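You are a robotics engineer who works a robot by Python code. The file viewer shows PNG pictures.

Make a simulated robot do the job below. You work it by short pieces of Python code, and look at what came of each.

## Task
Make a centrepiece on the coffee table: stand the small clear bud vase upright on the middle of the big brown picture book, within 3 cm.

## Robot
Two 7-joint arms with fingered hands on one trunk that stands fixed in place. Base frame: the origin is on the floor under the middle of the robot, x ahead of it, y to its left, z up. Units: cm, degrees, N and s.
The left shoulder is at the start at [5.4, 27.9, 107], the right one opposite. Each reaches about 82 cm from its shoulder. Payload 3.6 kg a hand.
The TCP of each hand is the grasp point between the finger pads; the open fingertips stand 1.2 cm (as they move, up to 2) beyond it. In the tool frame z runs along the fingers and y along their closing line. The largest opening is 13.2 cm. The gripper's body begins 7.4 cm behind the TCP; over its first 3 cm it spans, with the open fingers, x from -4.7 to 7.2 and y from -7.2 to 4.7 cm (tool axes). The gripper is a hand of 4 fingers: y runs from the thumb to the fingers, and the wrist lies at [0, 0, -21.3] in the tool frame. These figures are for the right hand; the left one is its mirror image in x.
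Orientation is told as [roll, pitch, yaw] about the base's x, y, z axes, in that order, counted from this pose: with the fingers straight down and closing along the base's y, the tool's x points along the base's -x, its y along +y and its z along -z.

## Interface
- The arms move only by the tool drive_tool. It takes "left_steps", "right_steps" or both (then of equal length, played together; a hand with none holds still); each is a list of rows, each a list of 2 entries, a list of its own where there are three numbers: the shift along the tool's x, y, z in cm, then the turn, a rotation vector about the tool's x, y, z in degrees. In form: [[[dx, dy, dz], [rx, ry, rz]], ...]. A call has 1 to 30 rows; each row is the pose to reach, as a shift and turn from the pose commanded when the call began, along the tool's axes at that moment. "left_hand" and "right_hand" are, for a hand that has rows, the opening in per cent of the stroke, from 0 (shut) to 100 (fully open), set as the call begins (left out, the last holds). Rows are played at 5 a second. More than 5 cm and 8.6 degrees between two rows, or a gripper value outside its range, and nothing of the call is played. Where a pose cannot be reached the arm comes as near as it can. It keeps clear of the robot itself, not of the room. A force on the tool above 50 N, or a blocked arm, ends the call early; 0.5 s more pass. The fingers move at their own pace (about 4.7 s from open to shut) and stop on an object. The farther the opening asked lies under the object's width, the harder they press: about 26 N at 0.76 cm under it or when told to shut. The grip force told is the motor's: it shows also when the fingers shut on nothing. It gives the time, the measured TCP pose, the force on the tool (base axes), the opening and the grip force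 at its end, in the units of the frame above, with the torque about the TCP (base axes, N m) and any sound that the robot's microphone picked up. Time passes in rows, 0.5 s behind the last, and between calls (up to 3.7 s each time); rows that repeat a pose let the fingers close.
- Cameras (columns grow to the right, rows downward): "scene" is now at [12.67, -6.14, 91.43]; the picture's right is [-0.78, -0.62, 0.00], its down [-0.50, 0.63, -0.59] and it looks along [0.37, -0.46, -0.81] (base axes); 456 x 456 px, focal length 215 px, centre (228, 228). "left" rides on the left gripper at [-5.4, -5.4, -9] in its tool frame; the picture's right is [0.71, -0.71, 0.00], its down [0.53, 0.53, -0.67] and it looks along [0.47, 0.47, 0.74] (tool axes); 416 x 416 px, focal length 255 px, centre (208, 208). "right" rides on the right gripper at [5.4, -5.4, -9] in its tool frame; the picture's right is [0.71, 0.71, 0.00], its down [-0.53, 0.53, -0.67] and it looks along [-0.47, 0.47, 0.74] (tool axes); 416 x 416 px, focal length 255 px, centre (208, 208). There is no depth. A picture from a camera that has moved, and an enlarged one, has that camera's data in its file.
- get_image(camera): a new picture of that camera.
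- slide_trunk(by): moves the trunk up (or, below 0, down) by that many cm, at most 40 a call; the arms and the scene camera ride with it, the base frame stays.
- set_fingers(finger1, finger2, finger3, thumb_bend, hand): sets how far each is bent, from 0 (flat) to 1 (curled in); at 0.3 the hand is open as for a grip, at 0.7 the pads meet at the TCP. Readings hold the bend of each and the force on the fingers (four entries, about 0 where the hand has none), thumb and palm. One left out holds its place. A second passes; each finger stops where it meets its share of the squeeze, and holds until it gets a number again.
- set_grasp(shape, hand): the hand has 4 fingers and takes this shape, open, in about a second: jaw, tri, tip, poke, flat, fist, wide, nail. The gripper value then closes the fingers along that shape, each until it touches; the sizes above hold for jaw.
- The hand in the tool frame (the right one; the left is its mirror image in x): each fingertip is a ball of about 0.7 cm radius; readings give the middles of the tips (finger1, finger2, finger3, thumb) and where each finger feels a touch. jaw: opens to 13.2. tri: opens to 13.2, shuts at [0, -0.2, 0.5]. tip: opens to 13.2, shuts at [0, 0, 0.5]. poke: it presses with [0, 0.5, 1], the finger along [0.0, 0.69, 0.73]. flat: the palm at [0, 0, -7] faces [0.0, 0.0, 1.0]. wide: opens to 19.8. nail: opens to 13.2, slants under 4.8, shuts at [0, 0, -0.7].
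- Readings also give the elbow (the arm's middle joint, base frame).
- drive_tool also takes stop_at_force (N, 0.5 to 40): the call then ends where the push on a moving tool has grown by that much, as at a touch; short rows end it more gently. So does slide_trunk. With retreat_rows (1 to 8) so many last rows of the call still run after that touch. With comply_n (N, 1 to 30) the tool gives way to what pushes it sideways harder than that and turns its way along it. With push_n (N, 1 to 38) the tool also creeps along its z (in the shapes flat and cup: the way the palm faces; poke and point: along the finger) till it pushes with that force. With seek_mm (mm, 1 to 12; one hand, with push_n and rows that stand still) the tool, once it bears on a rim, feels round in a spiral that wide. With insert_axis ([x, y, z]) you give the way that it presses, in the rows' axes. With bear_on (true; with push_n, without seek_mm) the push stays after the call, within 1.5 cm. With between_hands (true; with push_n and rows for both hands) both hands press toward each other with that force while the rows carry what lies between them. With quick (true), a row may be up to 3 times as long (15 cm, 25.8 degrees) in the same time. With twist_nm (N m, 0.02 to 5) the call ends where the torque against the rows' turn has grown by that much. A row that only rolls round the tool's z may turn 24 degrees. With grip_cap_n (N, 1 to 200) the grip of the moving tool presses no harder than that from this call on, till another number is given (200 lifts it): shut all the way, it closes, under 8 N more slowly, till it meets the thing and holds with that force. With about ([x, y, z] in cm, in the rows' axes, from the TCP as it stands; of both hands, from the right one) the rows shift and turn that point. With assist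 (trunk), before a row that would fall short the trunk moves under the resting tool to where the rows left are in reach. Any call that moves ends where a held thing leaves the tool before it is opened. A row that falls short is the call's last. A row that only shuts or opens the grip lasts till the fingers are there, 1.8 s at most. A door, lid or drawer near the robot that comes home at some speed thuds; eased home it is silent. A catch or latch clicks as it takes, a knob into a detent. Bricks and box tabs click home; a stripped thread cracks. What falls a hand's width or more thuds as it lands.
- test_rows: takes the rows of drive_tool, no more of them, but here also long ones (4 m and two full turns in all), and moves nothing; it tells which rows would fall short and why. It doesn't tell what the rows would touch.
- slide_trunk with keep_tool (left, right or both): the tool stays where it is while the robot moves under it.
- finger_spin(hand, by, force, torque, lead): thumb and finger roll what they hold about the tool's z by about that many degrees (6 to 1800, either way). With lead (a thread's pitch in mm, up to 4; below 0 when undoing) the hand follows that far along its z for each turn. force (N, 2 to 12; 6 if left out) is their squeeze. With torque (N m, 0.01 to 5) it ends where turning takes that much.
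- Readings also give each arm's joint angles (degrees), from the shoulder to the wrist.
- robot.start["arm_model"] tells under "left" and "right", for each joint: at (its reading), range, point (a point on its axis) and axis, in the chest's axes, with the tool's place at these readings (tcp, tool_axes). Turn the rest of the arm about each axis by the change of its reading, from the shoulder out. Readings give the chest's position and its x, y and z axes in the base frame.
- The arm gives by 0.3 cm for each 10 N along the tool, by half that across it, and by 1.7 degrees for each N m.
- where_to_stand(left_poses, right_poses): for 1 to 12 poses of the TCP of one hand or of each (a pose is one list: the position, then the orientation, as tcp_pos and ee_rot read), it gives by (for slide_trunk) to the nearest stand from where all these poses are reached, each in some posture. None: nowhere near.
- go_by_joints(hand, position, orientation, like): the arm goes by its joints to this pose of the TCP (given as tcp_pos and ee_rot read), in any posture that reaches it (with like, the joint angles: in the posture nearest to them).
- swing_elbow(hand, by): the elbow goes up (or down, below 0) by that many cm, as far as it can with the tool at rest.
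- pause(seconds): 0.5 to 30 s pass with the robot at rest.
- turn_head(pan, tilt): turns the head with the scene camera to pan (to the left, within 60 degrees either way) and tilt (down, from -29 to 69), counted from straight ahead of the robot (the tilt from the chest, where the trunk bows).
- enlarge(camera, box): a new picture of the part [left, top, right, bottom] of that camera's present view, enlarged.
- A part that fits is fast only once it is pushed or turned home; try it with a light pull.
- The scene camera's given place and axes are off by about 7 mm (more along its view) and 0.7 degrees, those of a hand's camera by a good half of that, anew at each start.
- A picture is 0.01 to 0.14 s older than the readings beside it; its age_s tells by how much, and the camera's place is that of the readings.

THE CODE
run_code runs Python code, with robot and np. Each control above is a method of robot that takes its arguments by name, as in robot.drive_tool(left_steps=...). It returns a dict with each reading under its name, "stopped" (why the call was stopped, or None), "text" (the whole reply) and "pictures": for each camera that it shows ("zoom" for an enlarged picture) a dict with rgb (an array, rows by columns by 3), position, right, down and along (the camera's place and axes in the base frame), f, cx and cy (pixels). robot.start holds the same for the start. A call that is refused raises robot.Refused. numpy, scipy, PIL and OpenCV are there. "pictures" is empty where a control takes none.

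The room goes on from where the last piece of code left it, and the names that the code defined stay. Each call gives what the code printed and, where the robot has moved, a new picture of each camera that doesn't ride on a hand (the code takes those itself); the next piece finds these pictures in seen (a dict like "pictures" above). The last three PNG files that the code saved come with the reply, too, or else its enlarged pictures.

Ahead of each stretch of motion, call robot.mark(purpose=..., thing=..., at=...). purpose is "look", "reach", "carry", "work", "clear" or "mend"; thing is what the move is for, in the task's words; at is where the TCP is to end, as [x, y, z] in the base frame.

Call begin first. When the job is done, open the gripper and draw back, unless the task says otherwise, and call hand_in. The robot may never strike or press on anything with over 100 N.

Request:
begin()

```text
The code runs in /workdir/runs/start0.
time_s: 0.0
left_tcp_pos: [28.89, -1.74, 69.94]
left_ee_rot: [0.0, -0.1, 0.0]
left_contact_force: [-0.2, 0.1, -0.8]
left_wrist_torque: [0.03, -0.01, -0.04]
left_width: 13.2
left_grasp_force: 0.1
left_shape: jaw
left_bend: [0.3, 0.3, 0.3, 0.3]
left_finger forces: [0.0, 0.0, 0.1, 0.1, 0.1, 0.0]
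left_fingertips: [[-7.27, 0.02, 0.5], [-0.02, 7.29, 0.54], [7.28, 0.03, 0.61], [0.01, -7.25, 0.5]]
left_joint angles: [69.2, 14.1, -81.6, 105.8, -116.3, 88.7, 14.8]
left_elbow: [33.81, 26.73, 93.35]
right_tcp_pos: [20.74, -28.78, 66.19]
right_ee_rot: [0.0, -0.1, 0.0]
right_contact_force: [-0.6, -0.3, -0.7]
right_wrist_torque: [-0.01, -0.01, 0.06]
right_width: 13.2
right_grasp_force: 0.0
right_shape: jaw
right_bend: [0.3, 0.3, 0.3, 0.3]
right_finger forces: [0.0, 0.1, 0.1, 0.1, 0.0, 0.0]
right_fingertips: [[7.19, 0.02, 0.43], [0.0, 7.2, 0.56], [-7.21, 0.06, 0.51], [0.04, -7.26, 0.48]]
right_joint angles: [4.0, 58.7, -41.4, 142.5, 39.7, -93.9, -26.1]
right_elbow: [6.18, -53.83, 88.02]
trunk travel left (down, up): [-33.6, 34.0]
chest position: [1.52, 0.06, 105.8]
chest axes: [[0.9974, -0.0002, -0.0717], [0.0002, 1.0, 0.0], [0.0717, -0.0001, 0.9974]]
head pan, tilt: [-51.5, 53.6]
at 0 s; pictures: scene
```

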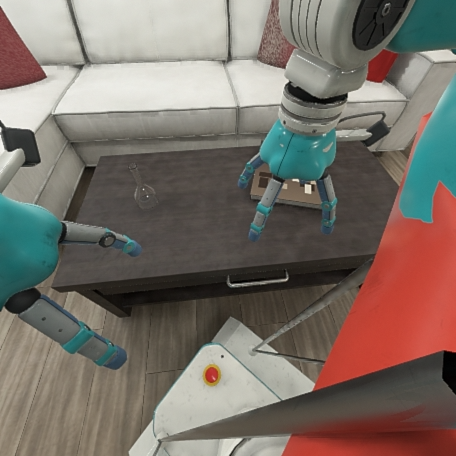

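```python
from PIL import Image
import json
print({k:v for k,v in robot.start.items() if k not in('pictures','text')})
P={}
for c in ['scene','left','right']:
    r=robot.get_image(camera=c)
    P[c]=r['pictures'][c]
    print(c,{k:v for k,v in P[c].items() if k!='rgb'})
    Image.fromarray(P[c]['rgb']).resize((912,912),Image.LANCZOS).save(f'{c}0.png')
```

```text
{'stopped': None, 'time_s': 0.0, 'left_tcp_pos': [28.89, -1.74, 69.94], 'left_ee_rot': [0.0, -0.1, 0.0], 'left_contact_force': [-0.2, 0.1, -0.8], 'left_wrist_torque': [0.03, -0.01, -0.04], 'left_width': 13.2, 'left_grasp_force': 0.1, 'left_shape': 'jaw', 'left_bend': [0.3, 0.3, 0.3, 0.3], 'left_finger forces': [0.0, 0.0, 0.1, 0.1, 0.1, 0.0], 'left_fingertips': [[-7.27, 0.02, 0.5], [-0.02, 7.29, 0.54], [7.28, 0.03, 0.61], [0.01, -7.25, 0.5]], 'left_joint angles': [69.2, 14.1, -81.6, 105.8, -116.3, 88.7, 14.8], 'left_elbow': [33.81, 26.73, 93.35], 'right_tcp_pos': [20.74, -28.78, 66.19], 'right_ee_rot': [0.0, -0.1, 0.0], 'right_contact_force': [-0.6, -0.3, -0.7], 'right_wrist_torque': [-0.01, -0.01, 0.06], 'right_width': 13.2, 'right_grasp_force': 0.0, 'right_shape': 'jaw', 'right_bend': [0.3, 0.3, 0.3, 0.3], 'right_finger forces': [0.0, 0.1, 0.1, 0.1, 0.0, 0.0], 'right_fingertips': [[7.19, 0.02, 0.43], [0.0, 7.2, 0.56], [-7.21, 0.06, 0.51], [0.04, -7.26, 0.48]], 'right_joint angles': [4.0, 58.7, -41.4, 142.5, 39.7, -93.9, -26.1], 'right_elbow': [6.18, -53.83, 88.02], 'trunk travel left (down, up)': [-33.6, 34.0], 'chest position': [1.52, 0.06, 105.8], 'chest axes': [[0.9974, -0.0002, -0.0717], [0.0002, 1.0, 0.0], [0.0717, -0.0001, 0.9974]], 'head pan, tilt': [-51.5, 53.6], 'arm_model': {'left': {'at': [69.2, 14.08, -81.58, 105.8, -116.31, 88.69, 14.75], 'range': [[-66.0, 170.0], [-23.0, 147.0], [-147.0, 147.0],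 [2.0, 144.0], [-164.0, 164.0], [-115.0, 115.0], [-172.0, 172.0]], 'point': [[1.92, 21.46, 0.14], [3.8, 27.88, 1.38], [12.54, 28.38, -1.93], [32.94, 26.65, -10.08], [33.23, 17.1, -11.57], [28.29, -1.83, -12.37], [28.68, -1.83, -17.86]], 'axis': [[0.0002, -0.9554, -0.2955], [0.3545, -0.2762, 0.8933], [-0.9337, -0.053, 0.3541], [-0.3581, 0.1327, -0.9242], [0.2524, 0.9667, 0.0411], [0.9645, -0.2548, 0.0693], [-0.0717, -0.0001, 0.9974]], 'slides': [False, False, False, False, False, False, False], 'tcp': [29.81, -1.83, -33.6], 'tool_axes': [[-0.9974, 0.0001, -0.0717], [0.0001, 1.0, 0.0001], [0.0717, 0.0001, -0.9974]]}, 'right': {'at': [4.04, 58.68, -41.42, 142.5, 39.71, -93.89, -26.08], 'range': [[-66.0, 170.0], [-23.0, 147.0], [-147.0, 147.0], [2.0, 144.0], [-164.0, 164.0], [-115.0, 115.0], [-172.0, 172.0]], 'point': [[1.92, -21.45, 0.15], [2.06, -28.25, 0.15], [2.56, -36.25, -4.7], [5.99, -53.84, -17.5], [11.87, -46.27, -18.7], [20.34, -28.71, -16.77], [20.73, -28.71, -22.26]], 'axis': [[-0.0002, -0.9553, 0.2956], [-0.9975, -0.0208, -0.068], [0.0531, -0.8538, -0.5179], [0.6245, -0.3763, 0.6844], [0.4322, 0.8964, 0.0985], [0.8961, -0.4392, 0.0649], [0.0719, -0.0007, -0.9974]], 'slides': [False, False, False, False, False, False, False], 'tcp': [21.87, -28.73, -38.01], 'tool_axes': [[-0.9974, -0.0006, -0.0719], [-0.0005, 1.0, -0.0008], [0.0719, -0.0007, -0.9974]]}}}
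scene {'position': array([12.67, -6.14, 91.43]), 'right': array([-7.822e-01, -6.230e-01,  5.000e-04]), 'down': array([-0.502 ,  0.6298, -0.5927]), 'along': array([ 0.3689, -0.4639, -0.8054]), 'f': 215.2, 'cx': 228.0, 'cy': 228.0, 'age_s': 0.017}
left {'position': array([34.47, -7.23, 79.3 ]), 'right': array([-0.7077, -0.7065,  0.0013]), 'down': array([-0.5246,  0.5267,  0.6688]), 'along': array([-0.4732,  0.4727, -0.7434]), 'f': 254.7, 'cx': 208.0, 'cy': 208.0, 'age_s': 0.041}
right {'position': array([ 15.34, -34.15,  75.25]), 'right': array([-0.7073,  0.7069, -0.0016]), 'down': array([0.5254, 0.5273, 0.6678]), 'along': array([ 0.473 ,  0.4715, -0.7443]), 'f': 254.7, 'cx': 208.0, 'cy': 208.0, 'age_s': 0.019}
at 0 s; pictures: scene0.png, left0.png, right0.png
```

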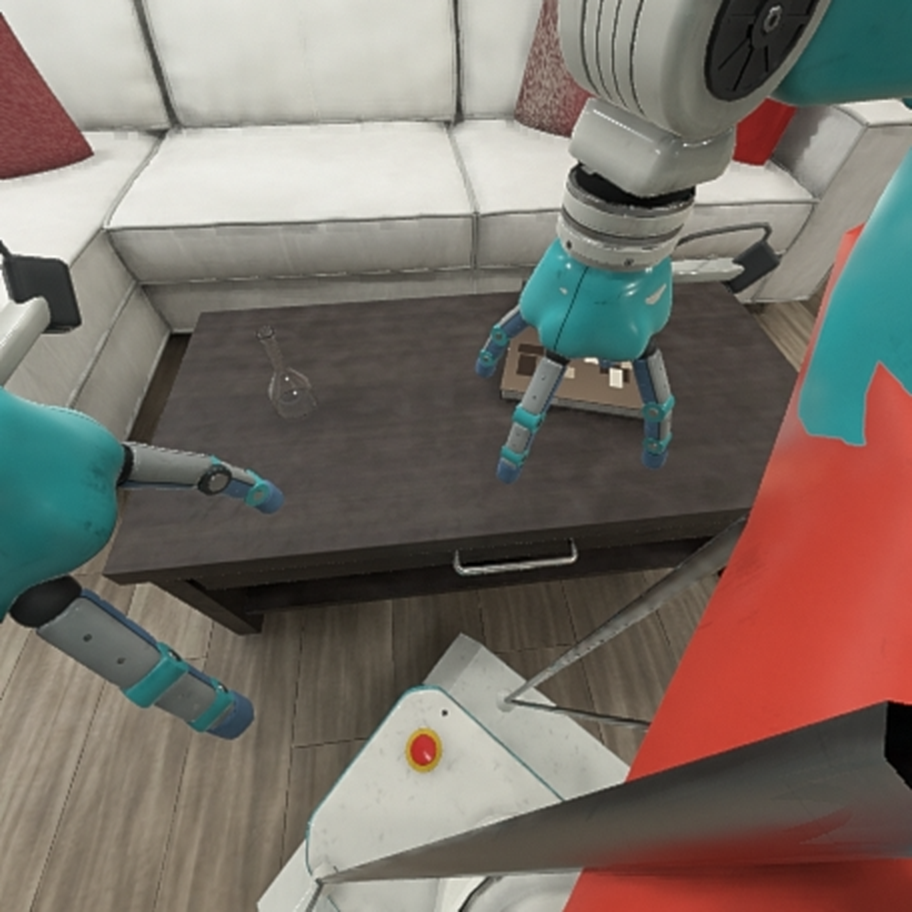

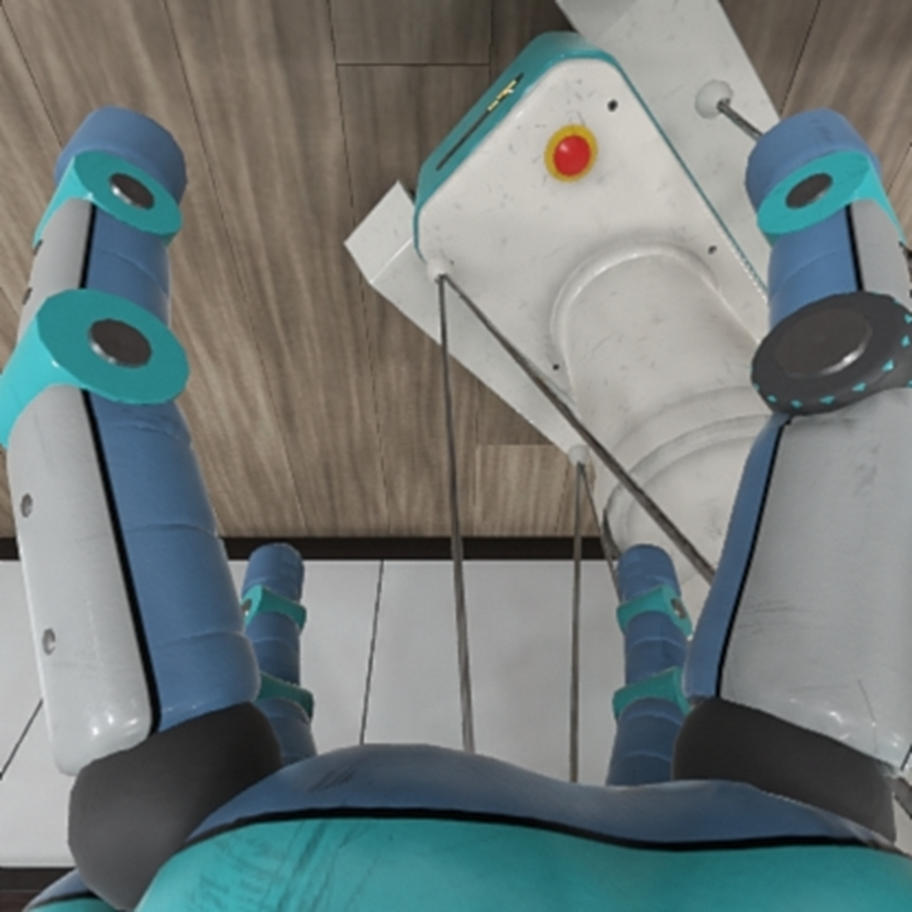

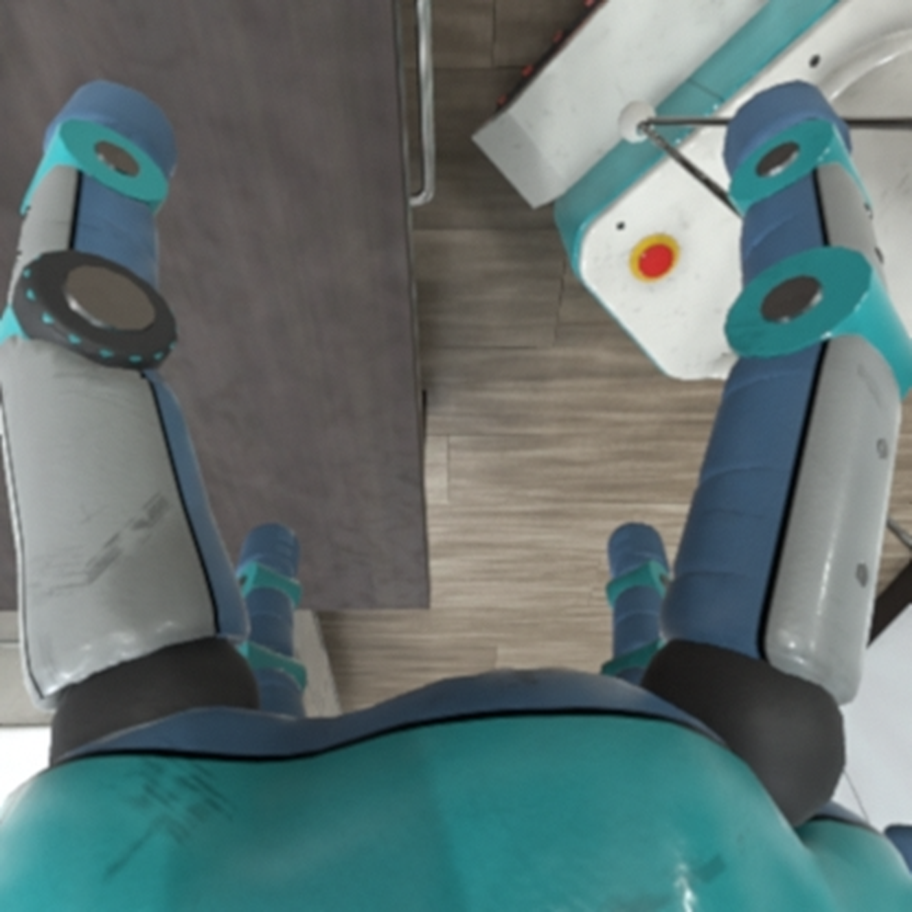

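```python
Z={}
for n,b in [('vase',[105,145,185,225]),('book',[235,140,345,250]),('tab',[30,220,130,320])]:
    r=robot.enlarge(camera='scene',box=b)
    Z[n]=r['pictures']['zoom']
    print({k:v for k,v in Z[n].items() if k!='rgb'},Z[n]['rgb'].shape)
    Image.fromarray(Z[n]['rgb']).resize((912,912),Image.LANCZOS).save(f'z_{n}.png')
```

```text
{'position': array([12.67, -6.14, 91.43]), 'right': array([-7.822e-01, -6.230e-01,  5.000e-04]), 'down': array([-0.502 ,  0.6298, -0.5927]), 'along': array([ 0.3689, -0.4639, -0.8054]), 'f': 1226.4, 'cx': 701.1, 'cy': 473.1, 'age_s': 0.017} (456, 456, 3)
{'position': array([12.67, -6.14, 91.43]), 'right': array([-7.822e-01, -6.230e-01,  5.000e-04]), 'down': array([-0.502 ,  0.6298, -0.5927]), 'along': array([ 0.3689, -0.4639, -0.8054]), 'f': 892.0, 'cx': -29.0, 'cy': 364.8, 'age_s': 0.017} (456, 456, 3)
{'position': array([12.67, -6.14, 91.43]), 'right': array([-7.822e-01, -6.230e-01,  5.000e-04]), 'down': array([-0.502 ,  0.6298, -0.5927]), 'along': array([ 0.3689, -0.4639, -0.8054]), 'f': 981.1, 'cx': 902.9, 'cy': 36.5, 'age_s': 0.017} (456, 456, 3)
at 0 s; pictures: z_vase.png, z_book.png, z_tab.png
```

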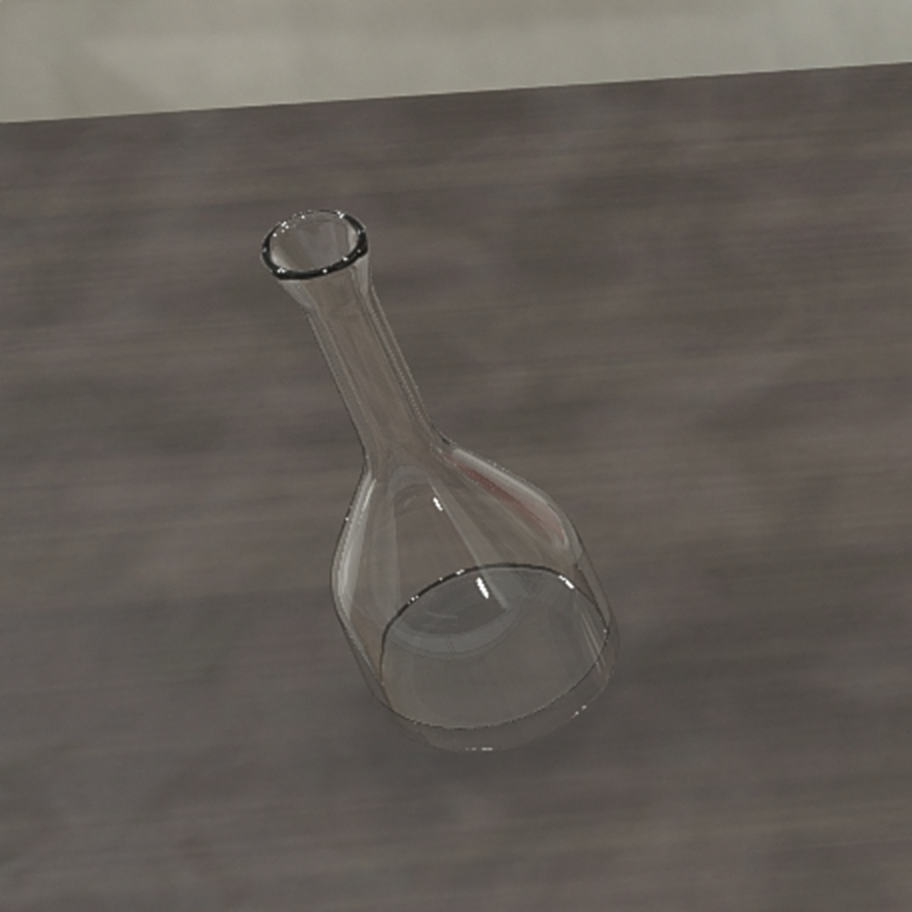

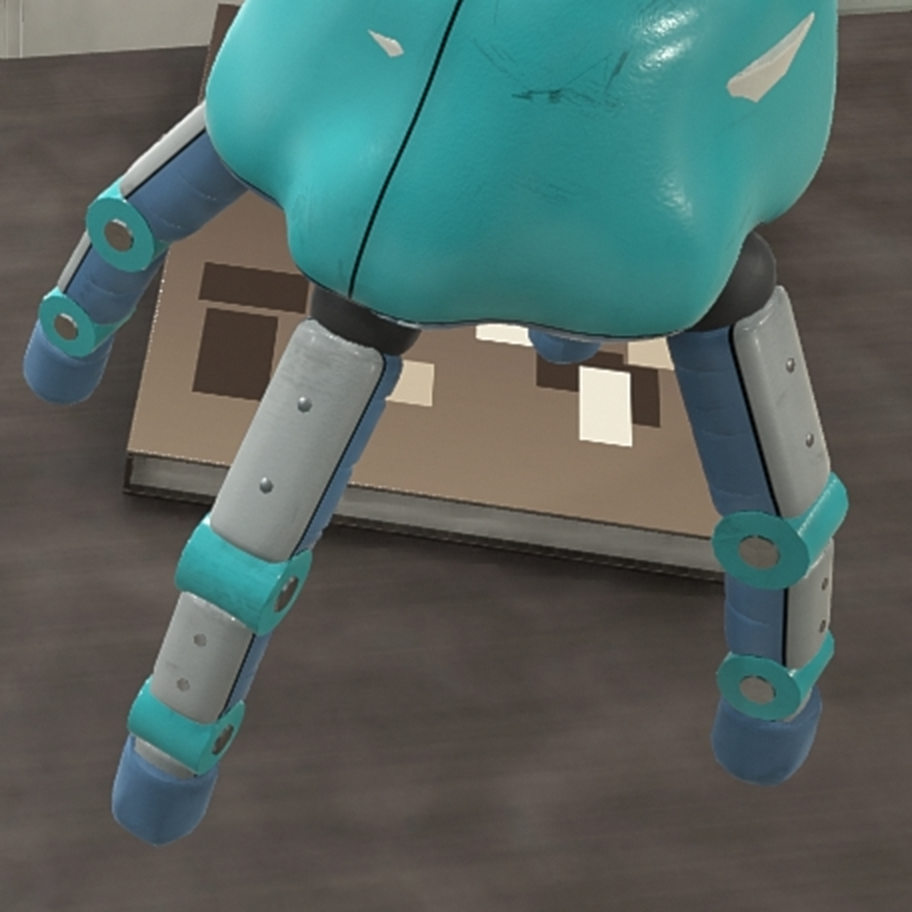

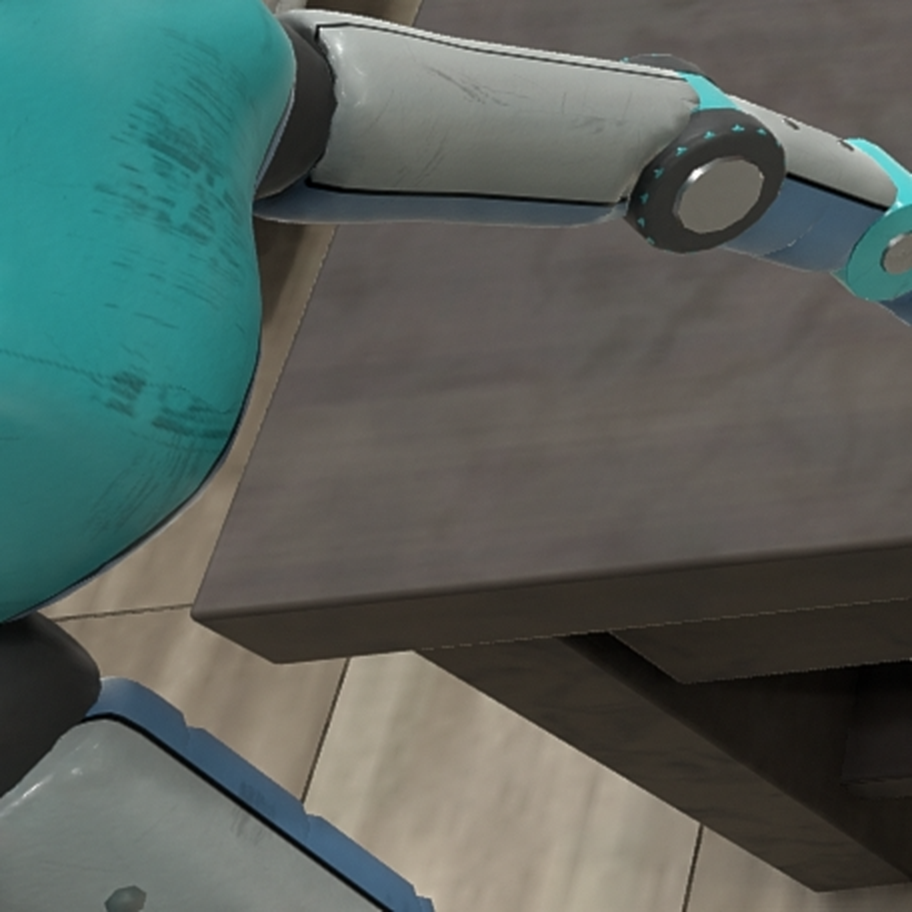

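```python
def ray(p,u,v):
    d=p['along']+p['right']*(u-p['cx'])/p['f']+p['down']*(v-p['cy'])/p['f']
    return np.array(p['position'],float),d/np.linalg.norm(d)
def onz(p,u,v,z):
    o,d=ray(p,u,v); return o+d*(z-o[2])/d[2]
def tri(*rs):
    A=np.zeros((3,3));b=np.zeros(3)
    for o,d in rs:
        M=np.eye(3)-np.outer(d,d);A+=M;b+=M@o
    x=np.linalg.solve(A,b)
    return x,[np.linalg.norm(np.cross(x-o,d)) for o,d in rs]
def proj(p,X):
    d=np.array(X)-p['position'];z=d@p['along']
    return np.array([p['cx']+p['f']*(d@p['right'])/z,p['cy']+p['f']*(d@p['down'])/z]).T
np.set_printoptions(precision=2,suppress=True)
k=416/912
print(tri(ray(Z['tab'],96,306),ray(P['right'],430*k,608*k)))
for n,c,b in [('r1','right',[160,240,240,320]),('r2','right',[150,30,250,130]),('h','scene',[210,240,310,340])]:
    r=robot.enlarge(camera=c,box=b)
    Z[n]=r['pictures']['zoom']
    print(Z[n]['rgb'].shape)
    Image.fromarray(Z[n]['rgb']).resize((912,912),Image.LANCZOS).save(f'z_{n}.png')
```

```text
(array([61.49,  6.55, 36.23]), [np.float64(0.7691268515034049), np.float64(0.769126851503403)])
(416, 416, 3)
(416, 416, 3)
(456, 456, 3)
at 0 s; pictures: z_r1.png, z_r2.png, z_h.png
```

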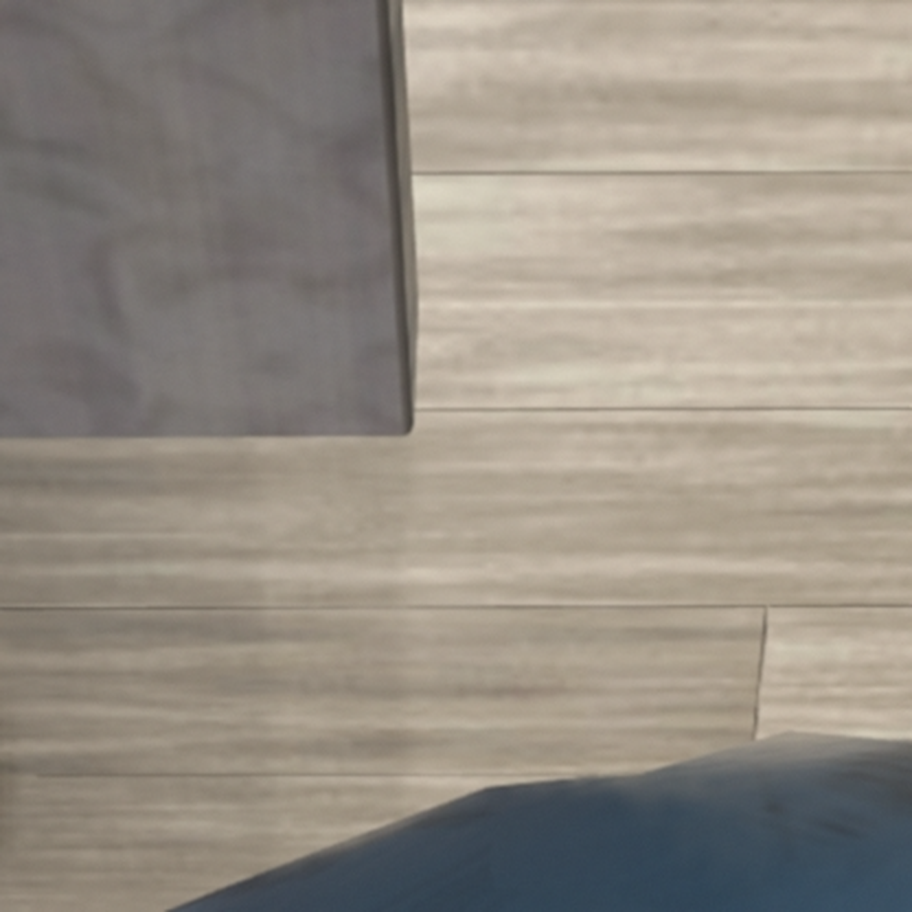

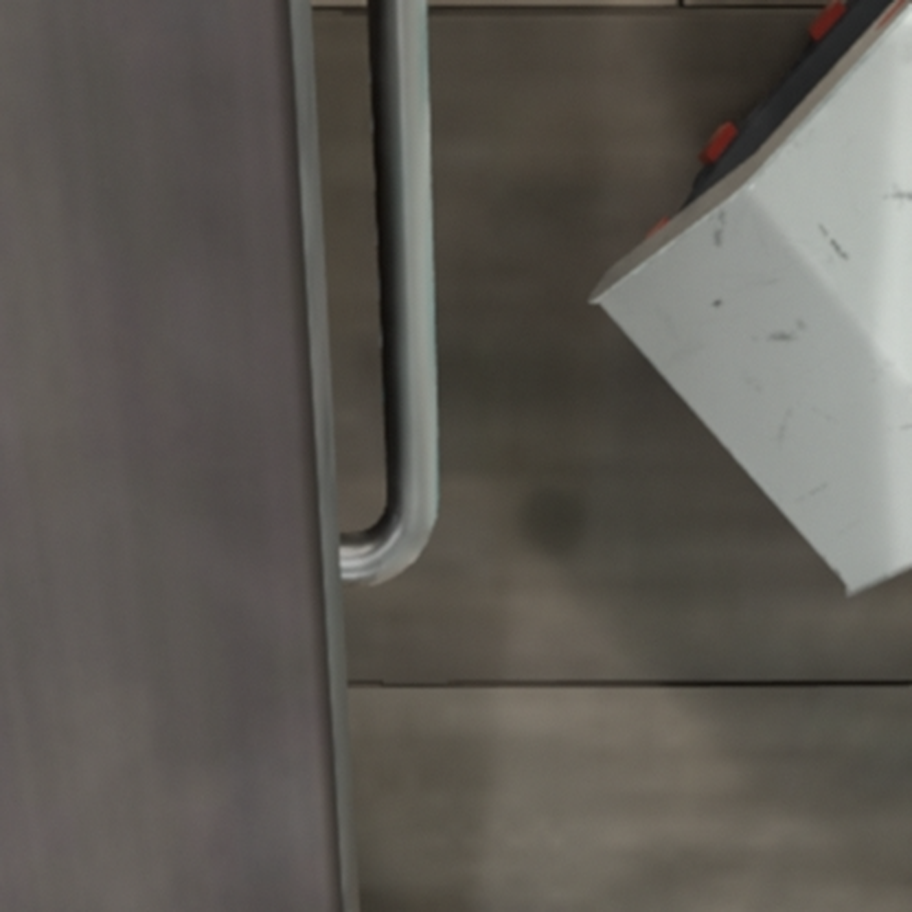

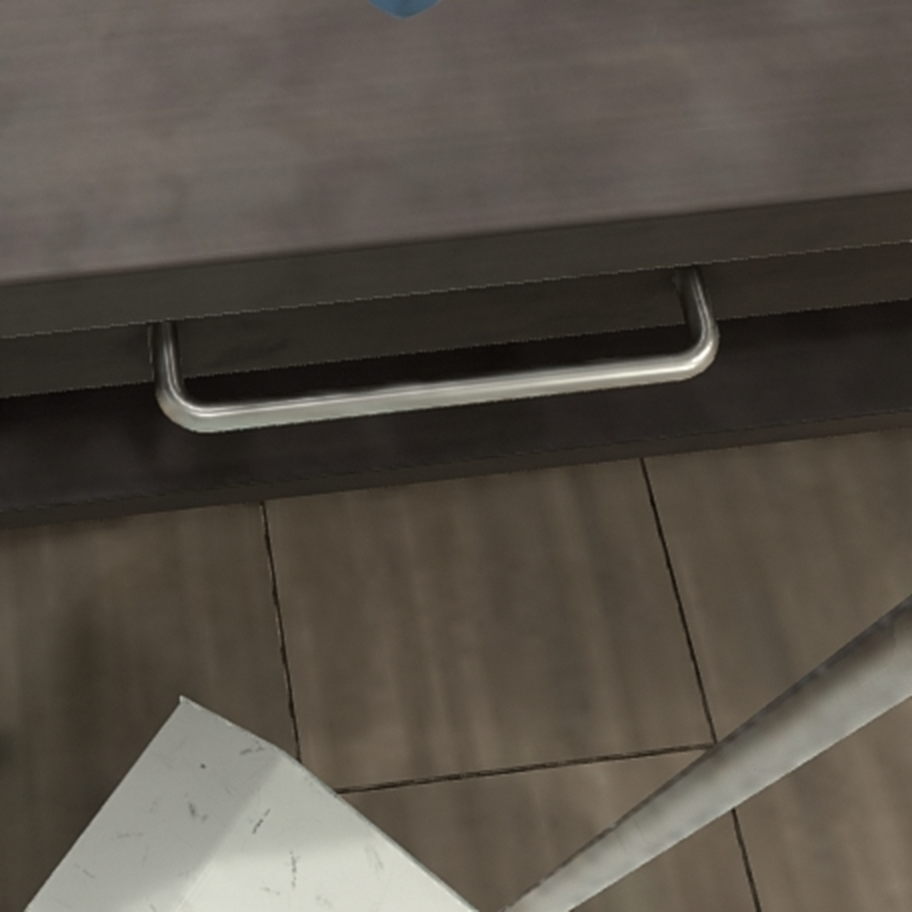

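```python
print(tri(ray(Z['tab'],96.5,306),ray(Z['r1'],410*k,434*k)))
print(tri(ray(Z['h'],178/2,407/2),ray(Z['r2'],400*k,545*k)))
print(tri(ray(Z['h'],182/2,697/2),ray(Z['r2'],591*k,301*k)))
print(tri(ray(P['scene'],424/2,750/2),ray(P['right'],655*k,260*k),ray(P['left'],571*k,156*k)))
print(tri(ray(P['scene'],424/2,750/2),ray(P['right'],655*k,260*k)))
for zt in [36,38,40,42]:
    print('zt',zt)
    b=onz(Z['vase'],498/2,668/2,zt); print(' vase',b)
    o,d=ray(Z['vase'],315/2,244/2)
    t=tri((o,d),(b,np.array([0,0,1.])));print(' top',t)
    print(' dia',np.linalg.norm(b-o)*245/2/1226.4, np.linalg.norm(t[0]-o)*105/2/1226.4)
    print(' book',onz(Z['book'],123/2,491/2,zt),onz(Z['book'],720/2,582/2,zt))
    print(' table',[onz(P['scene'],u/2,v/2,zt) for u,v in [(103,574),(201,313),(722,281),(745,507)]])
```

```text
(array([61.37,  6.48, 36.47]), [np.float64(0.6765433656786926), np.float64(0.6765433656787117)])
(array([ 27.48, -25.86,  28.66]), [np.float64(0.27772417707169966), np.float64(0.2777241770716998)])
(array([ 24.77, -22.83,   8.36]), [np.float64(0.2102553544441392), np.float64(0.21025535444413837)])
(array([17.32, -5.24, 22.85]), [np.float64(0.2218079834147459), np.float64(0.09785019551647), np.float64(0.28916432253579194)])
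(array([17.36, -5.43, 23.02]), [np.float64(0.06970190673440271), np.float64(0.06970190673440824)])
zt 36
 vase [ 66.29 -29.09  36.  ]
 top (array([ 66.28, -29.09,  51.76]), [np.float64(0.007755149668391204), np.float64(0.007755149668388029)])
 dia 8.036726391830758 3.0194704312792155
 book [ 39.9  -52.81  36.  ] [ 17.75 -63.88  36.  ]
 table [array([62.63,  6.44, 36.  ]), array([103.64, -33.82,  36.  ]), array([  21.47, -114.72,   36.  ]), array([ -1.  , -57.28,  36.  ])]
zt 38
 vase [ 64.35 -28.26  38.  ]
 top (array([ 64.35, -28.27,  53.19]), [np.float64(0.007475331892149195), np.float64(0.00747533189214952)])
 dia 7.746748892576534 2.9105232751803793
 book [ 38.92 -51.13  38.  ] [ 17.57 -61.8   38.  ]
 table [array([60.83,  5.98, 38.  ]), array([100.36, -32.82,  38.  ]), array([  21.16, -110.8 ,   38.  ]), array([ -0.5 , -55.44,  38.  ])]
zt 40
 vase [ 62.42 -27.43  40.  ]
 top (array([ 62.41, -27.44,  54.62]), [np.float64(0.00719551411591419), np.float64(0.0071955141159128835)])
 dia 7.456771393322315 2.8015761190815454
 book [ 37.93 -49.44  40.  ] [ 17.38 -59.72  40.  ]
 table [array([59.03,  5.53, 40.  ]), array([ 97.08, -31.83,  40.  ]), array([  20.84, -106.89,   40.  ]), array([ -0.01, -53.59,  40.  ])]
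zt 42
 vase [ 60.48 -26.6   42.  ]
 top (array([ 60.48, -26.61,  56.05]), [np.float64(0.0069156963396780295), np.float64(0.006915696339680438)])
 dia 7.166793894068093 2.6926289629827096
 book [ 36.95 -47.76  42.  ] [ 17.2  -57.63  42.  ]
 table [array([57.22,  5.08, 42.  ]), array([ 93.79, -30.83,  42.  ]), array([  20.52, -102.97,   42.  ]), array([  0.48, -51.75,  42.  ])]
at 0 s; pictures: none, as the robot has not moved
```

```python
from scipy.spatial.transform import Rotation as Ro
R0=np.diag([-1.,1,-1])
def Rm(e): return Ro.from_euler('xyz',e,degrees=True).as_matrix()@R0
def eul(R): return Ro.from_matrix(R@R0).as_euler('xyz',degrees=True)
for tilt in [0,-15,-30,-45]:
  for yaw in [0,-45]:
    R=Ro.from_euler('y',tilt,degrees=True).as_matrix()@Rm([0,0,yaw])
    e=list(map(float,eul(R)))
    R2=Ro.from_euler('z',-45,degrees=True).as_matrix()@R
    e2=list(map(float,eul(R2)))
    try:
        r=robot.where_to_stand(right_poses=[[65.5,-28.7,49]+e,[65.5,-28.7,58]+e,[32,-68,60]+e2,[32,-68,52]+e2])
        print(tilt,yaw,r['text'])
    except Exception as ex: print(ex)
```

```text
0 0 by: -30.0
0 -45 by: -30.0
-15 0 by: -30.0
-15 -45 by: -30.0
-30 0 by: -30.0
-30 -45 by: -30.0
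-45 0 by: -20.0
-45 -45 by: -20.0
at 0 s; pictures: scene
```

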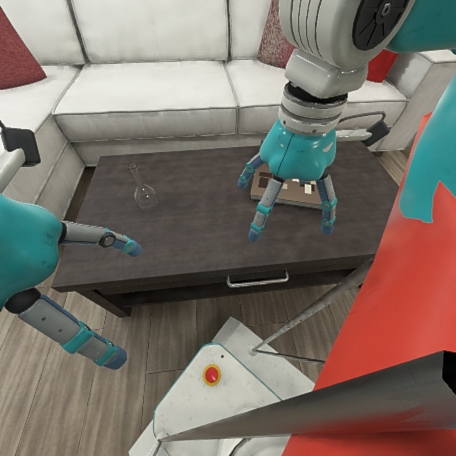

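```python
from scipy.spatial.transform import Slerp
from scipy.interpolate import CubicSpline, PchipInterpolator
cur={'p':np.array(robot.start['right_tcp_pos'],float),'R':Rm(robot.start['right_ee_rot'])}
def torows(ps,Rs):
    return [[list(map(float,cur['R'].T@(p-cur['p']))),list(map(float,Ro.from_matrix(cur['R'].T@R).as_rotvec(degrees=True)))] for p,R in zip(ps,Rs)]
def line(p,e,n):
    s=np.arange(1,n+1)/n; s=s*s*(3-2*s)
    p=np.array(p,float);R=Rm(e)
    sl=Slerp([0,1],Ro.from_matrix([cur['R'],R]))
    return [cur['p']+(p-cur['p'])*t for t in s],list(sl(s).as_matrix())
def show(r):
    for kk in ['stopped','time_s','right_tcp_pos','right_ee_rot','right_contact_force','right_wrist_torque','right_width','right_grasp_force','right_finger forces','right_fingertips','right_joint angles','right_elbow','left_tcp_pos','left_contact_force','chest position','trunk travel left (down, up)']:
        if kk in r: print(kk,r[kk])
    for kk in r:
        if 'sound' in kk or 'touch' in kk or 'mean' in kk: print(kk,r[kk])
def go(ps,Rs,**kw):
    r=robot.drive_tool(right_steps=torows(ps,Rs),**kw)
    if r['stopped'] is None:
        cur['p']=np.array(ps[-1]);cur['R']=Rs[-1]
    else:
        cur['p']=np.array(r['right_tcp_pos'],float);cur['R']=Rm(r['right_ee_rot'])
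    show(r);return r
def snap(c,name,box=None):
    if box is None: p=robot.get_image(camera=c)['pictures'][c]
    else: p=robot.enlarge(camera=c,box=[int(x) for x in box])['pictures']['zoom']
    Z[name]=p
    Image.fromarray(p['rgb']).resize((912,912),Image.LANCZOS).save(f'{name}.png')
    return p
def ray9(n,u,v):
    p=Z[n];s=p['rgb'].shape[1]/912
    return ray(p,u*s,v*s)
ps,Rs=line([55,-28.7,66],[0,0,-45],12)
t=robot.test_rows(right_steps=torows(ps,Rs));print(t['text'])
```

```text
every row is in reach
right fingertips at the last pose, as now bent (base frame): [[49.8, -23.5, 65.6], [60.0, -23.5, 65.6], [60.0, -33.7, 65.6], [49.7, -33.8, 65.6]]
at 0 s; pictures: scene
```

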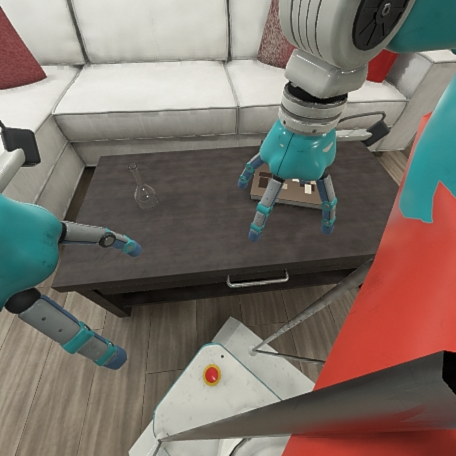

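```python
robot.mark(purpose='reach',thing='small clear bud vase',at=[55,-28.7,66])
r=go(ps,Rs)
snap('right','r_a');snap('scene','s_a');snap('scene','book_a',[230,105,350,225])
```

```text
stopped None
time_s 3.4
right_tcp_pos [54.86, -28.88, 66.14]
right_ee_rot [-0.2, -0.2, -44.6]
right_contact_force [0.2, 0.4, -0.1]
right_wrist_torque [0.04, -0.01, 0.03]
right_width 13.2
right_grasp_force 0.1
right_finger forces [0.0, 0.1, 0.1, 0.0, 0.0, 0.0]
right_fingertips [[7.19, 0.02, 0.43], [0.0, 7.2, 0.56], [-7.21, 0.06, 0.51], [0.04, -7.26, 0.48]]
right_joint angles [47.4, 31.8, -33.4, 67.5, 48.0, -92.4, -18.8]
right_elbow [28.0, -39.94, 88.51]
left_tcp_pos [29.04, -1.84, 69.98]
left_contact_force [0.7, 0.3, -0.5]
chest position [1.55, 0.07, 105.8]
trunk travel left (down, up) [-33.6, 34.0]
at 3 s; pictures: scene, r_a.png, s_a.png, book_a.png
```

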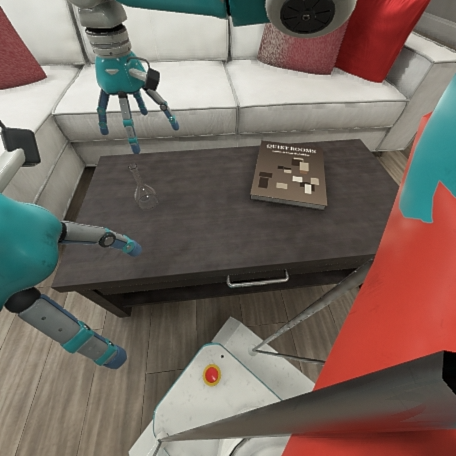

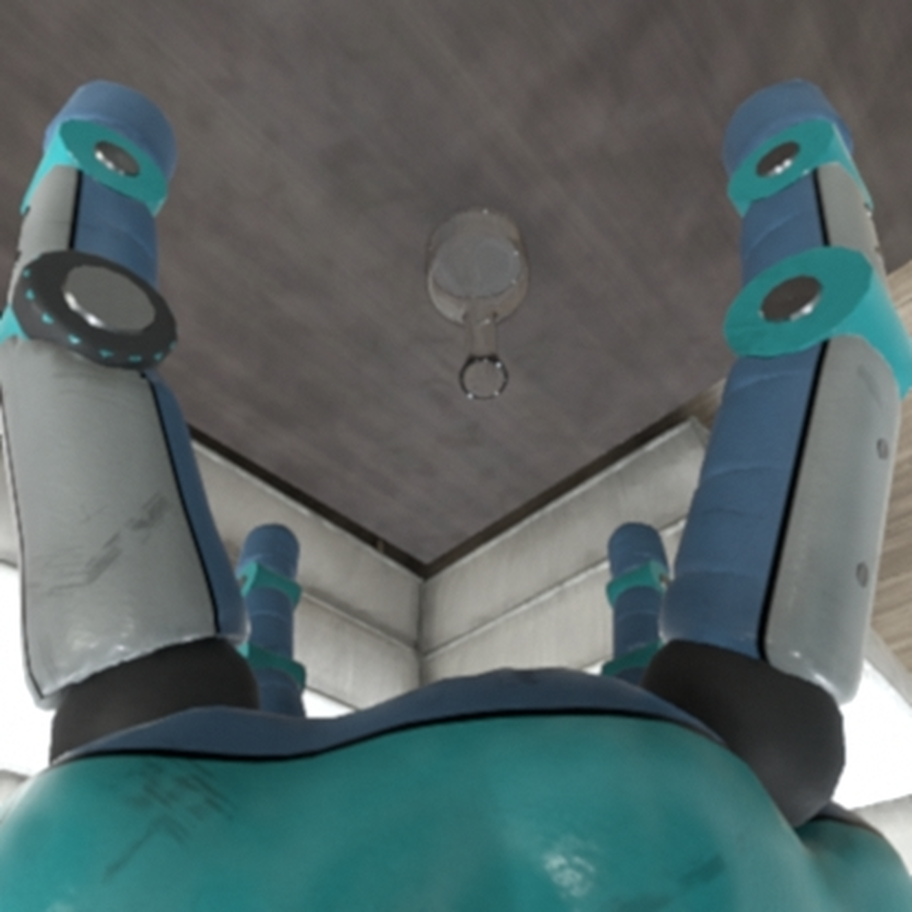

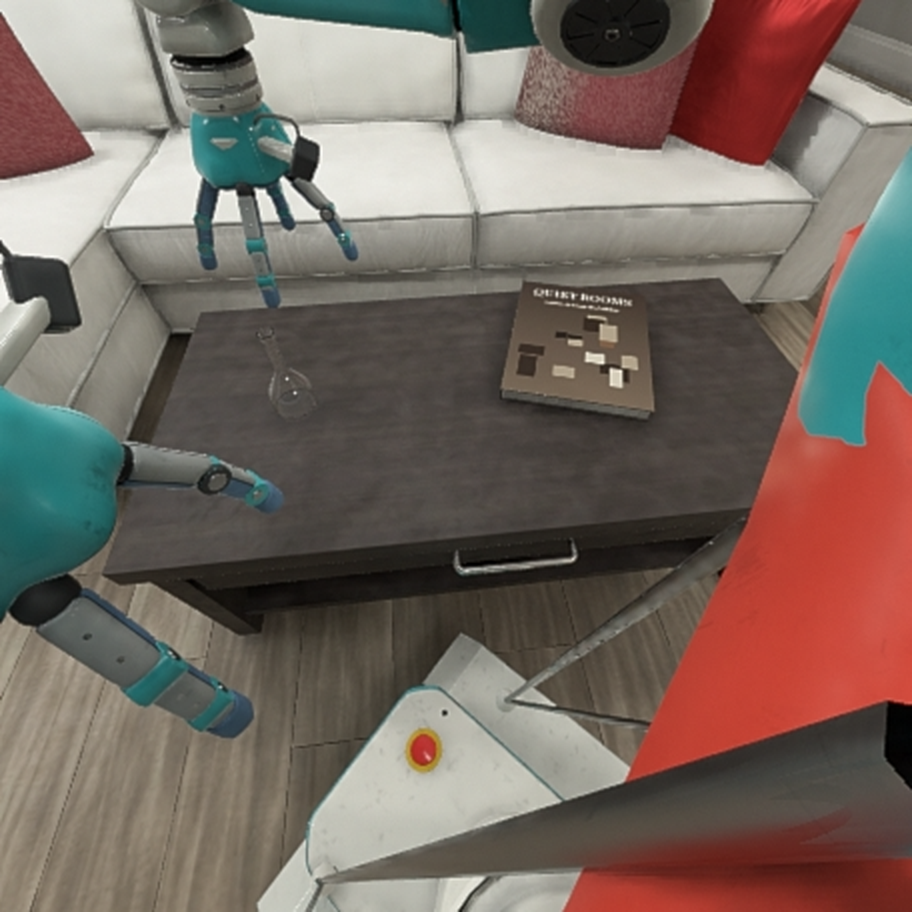

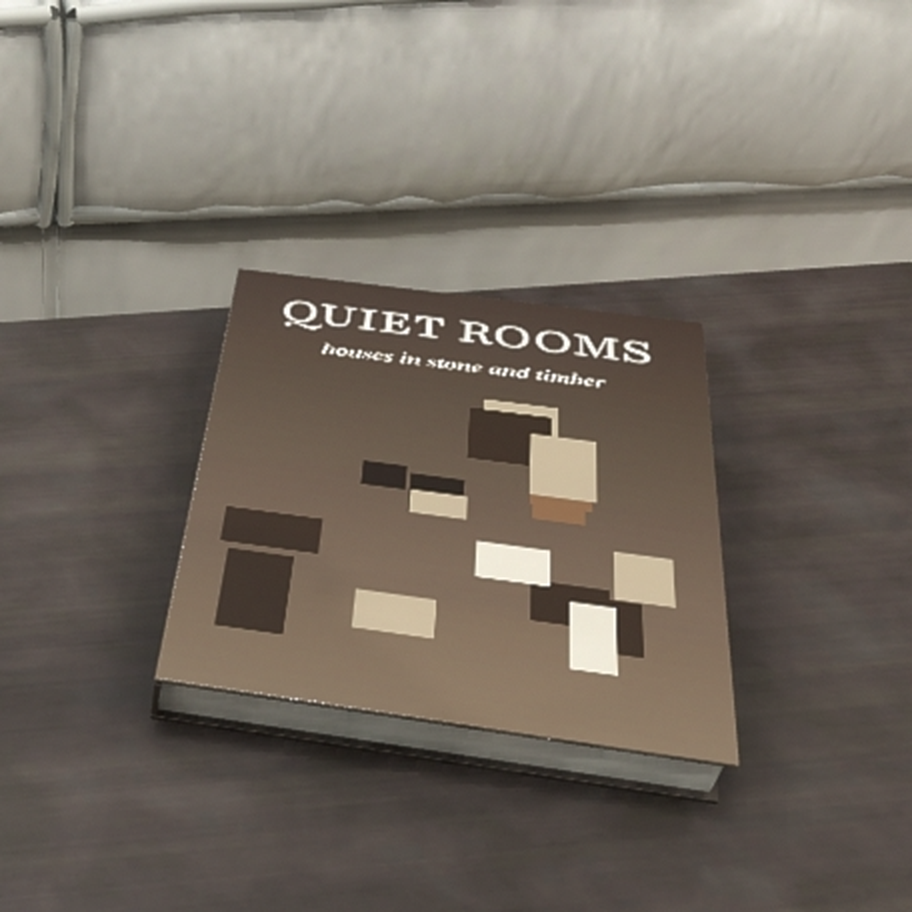

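```python
snap('right','r_a_v',[165,85,270,190])
snap('right','r_a_c',[160,220,230,290])
snap('scene','s_a_c',[80,130,170,220])
print('lip',tri(ray9('vase',315,244),ray9('r_a',484,377)))
print('base',tri(ray9('vase',498,668),ray9('r_a',476,254)))
print('corner',tri(ray9('s_a',201,313),ray9('r_a',426,565)))
def pl(r,z): o,d=r; return o+d*(z-o[2])/d[2]
for z in [40,41,42]:
    C=np.array([pl(ray9('book_a',u,v),z) for u,v in [(155,679),(239,269),(703,323),(739,766)]])
    print(z,C,C.mean(0),np.linalg.norm(C-np.roll(C,1,0),axis=1))
    print(tri(ray9('book_a',151,717),(C[0],np.array([0,0,1.]))))
```

```text
lip (array([ 60.99, -27.32,  55.19]), [np.float64(0.5271593610460406), np.float64(0.5271593610460541)])
base (array([ 61.31, -27.36,  40.79]), [np.float64(0.4013702952945903), np.float64(0.40137029529459506)])
corner (array([ 93.89, -31.39,  40.95]), [np.float64(0.9297409877528598), np.float64(0.9297409877528602)])
40 [[ 39.1  -51.39  40.  ]
 [ 53.87 -80.63  40.  ]
 [ 31.48 -91.91  40.  ]
 [ 16.83 -62.55  40.  ]] [ 35.32 -71.62  40.  ] [24.91 32.76 25.07 32.81]
(array([ 39.09, -51.4 ,  37.61]), [np.float64(0.01062753584164476), np.float64(0.010627535841651962)])
41 [[ 38.59 -50.51  41.  ]
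 [ 53.07 -79.18  41.  ]
 [ 31.11 -90.24  41.  ]
 [ 16.75 -61.46  41.  ]] [ 34.88 -70.35  41.  ] [24.42 32.12 24.58 32.17]
(array([ 38.58, -50.52,  38.65]), [np.float64(0.010420895051412277), np.float64(0.010420895051417687)])
42 [[ 38.07 -49.63  42.  ]
 [ 52.27 -77.74  42.  ]
 [ 30.75 -88.57  42.  ]
 [ 16.67 -60.36  42.  ]] [ 34.44 -69.08  42.  ] [23.94 31.49 24.1  31.53]
(array([ 38.06, -49.64,  39.7 ]), [np.float64(0.01021425426119199), np.float64(0.01021425426118085)])
at 3 s; pictures: r_a_v.png, r_a_c.png, s_a_c.png
```

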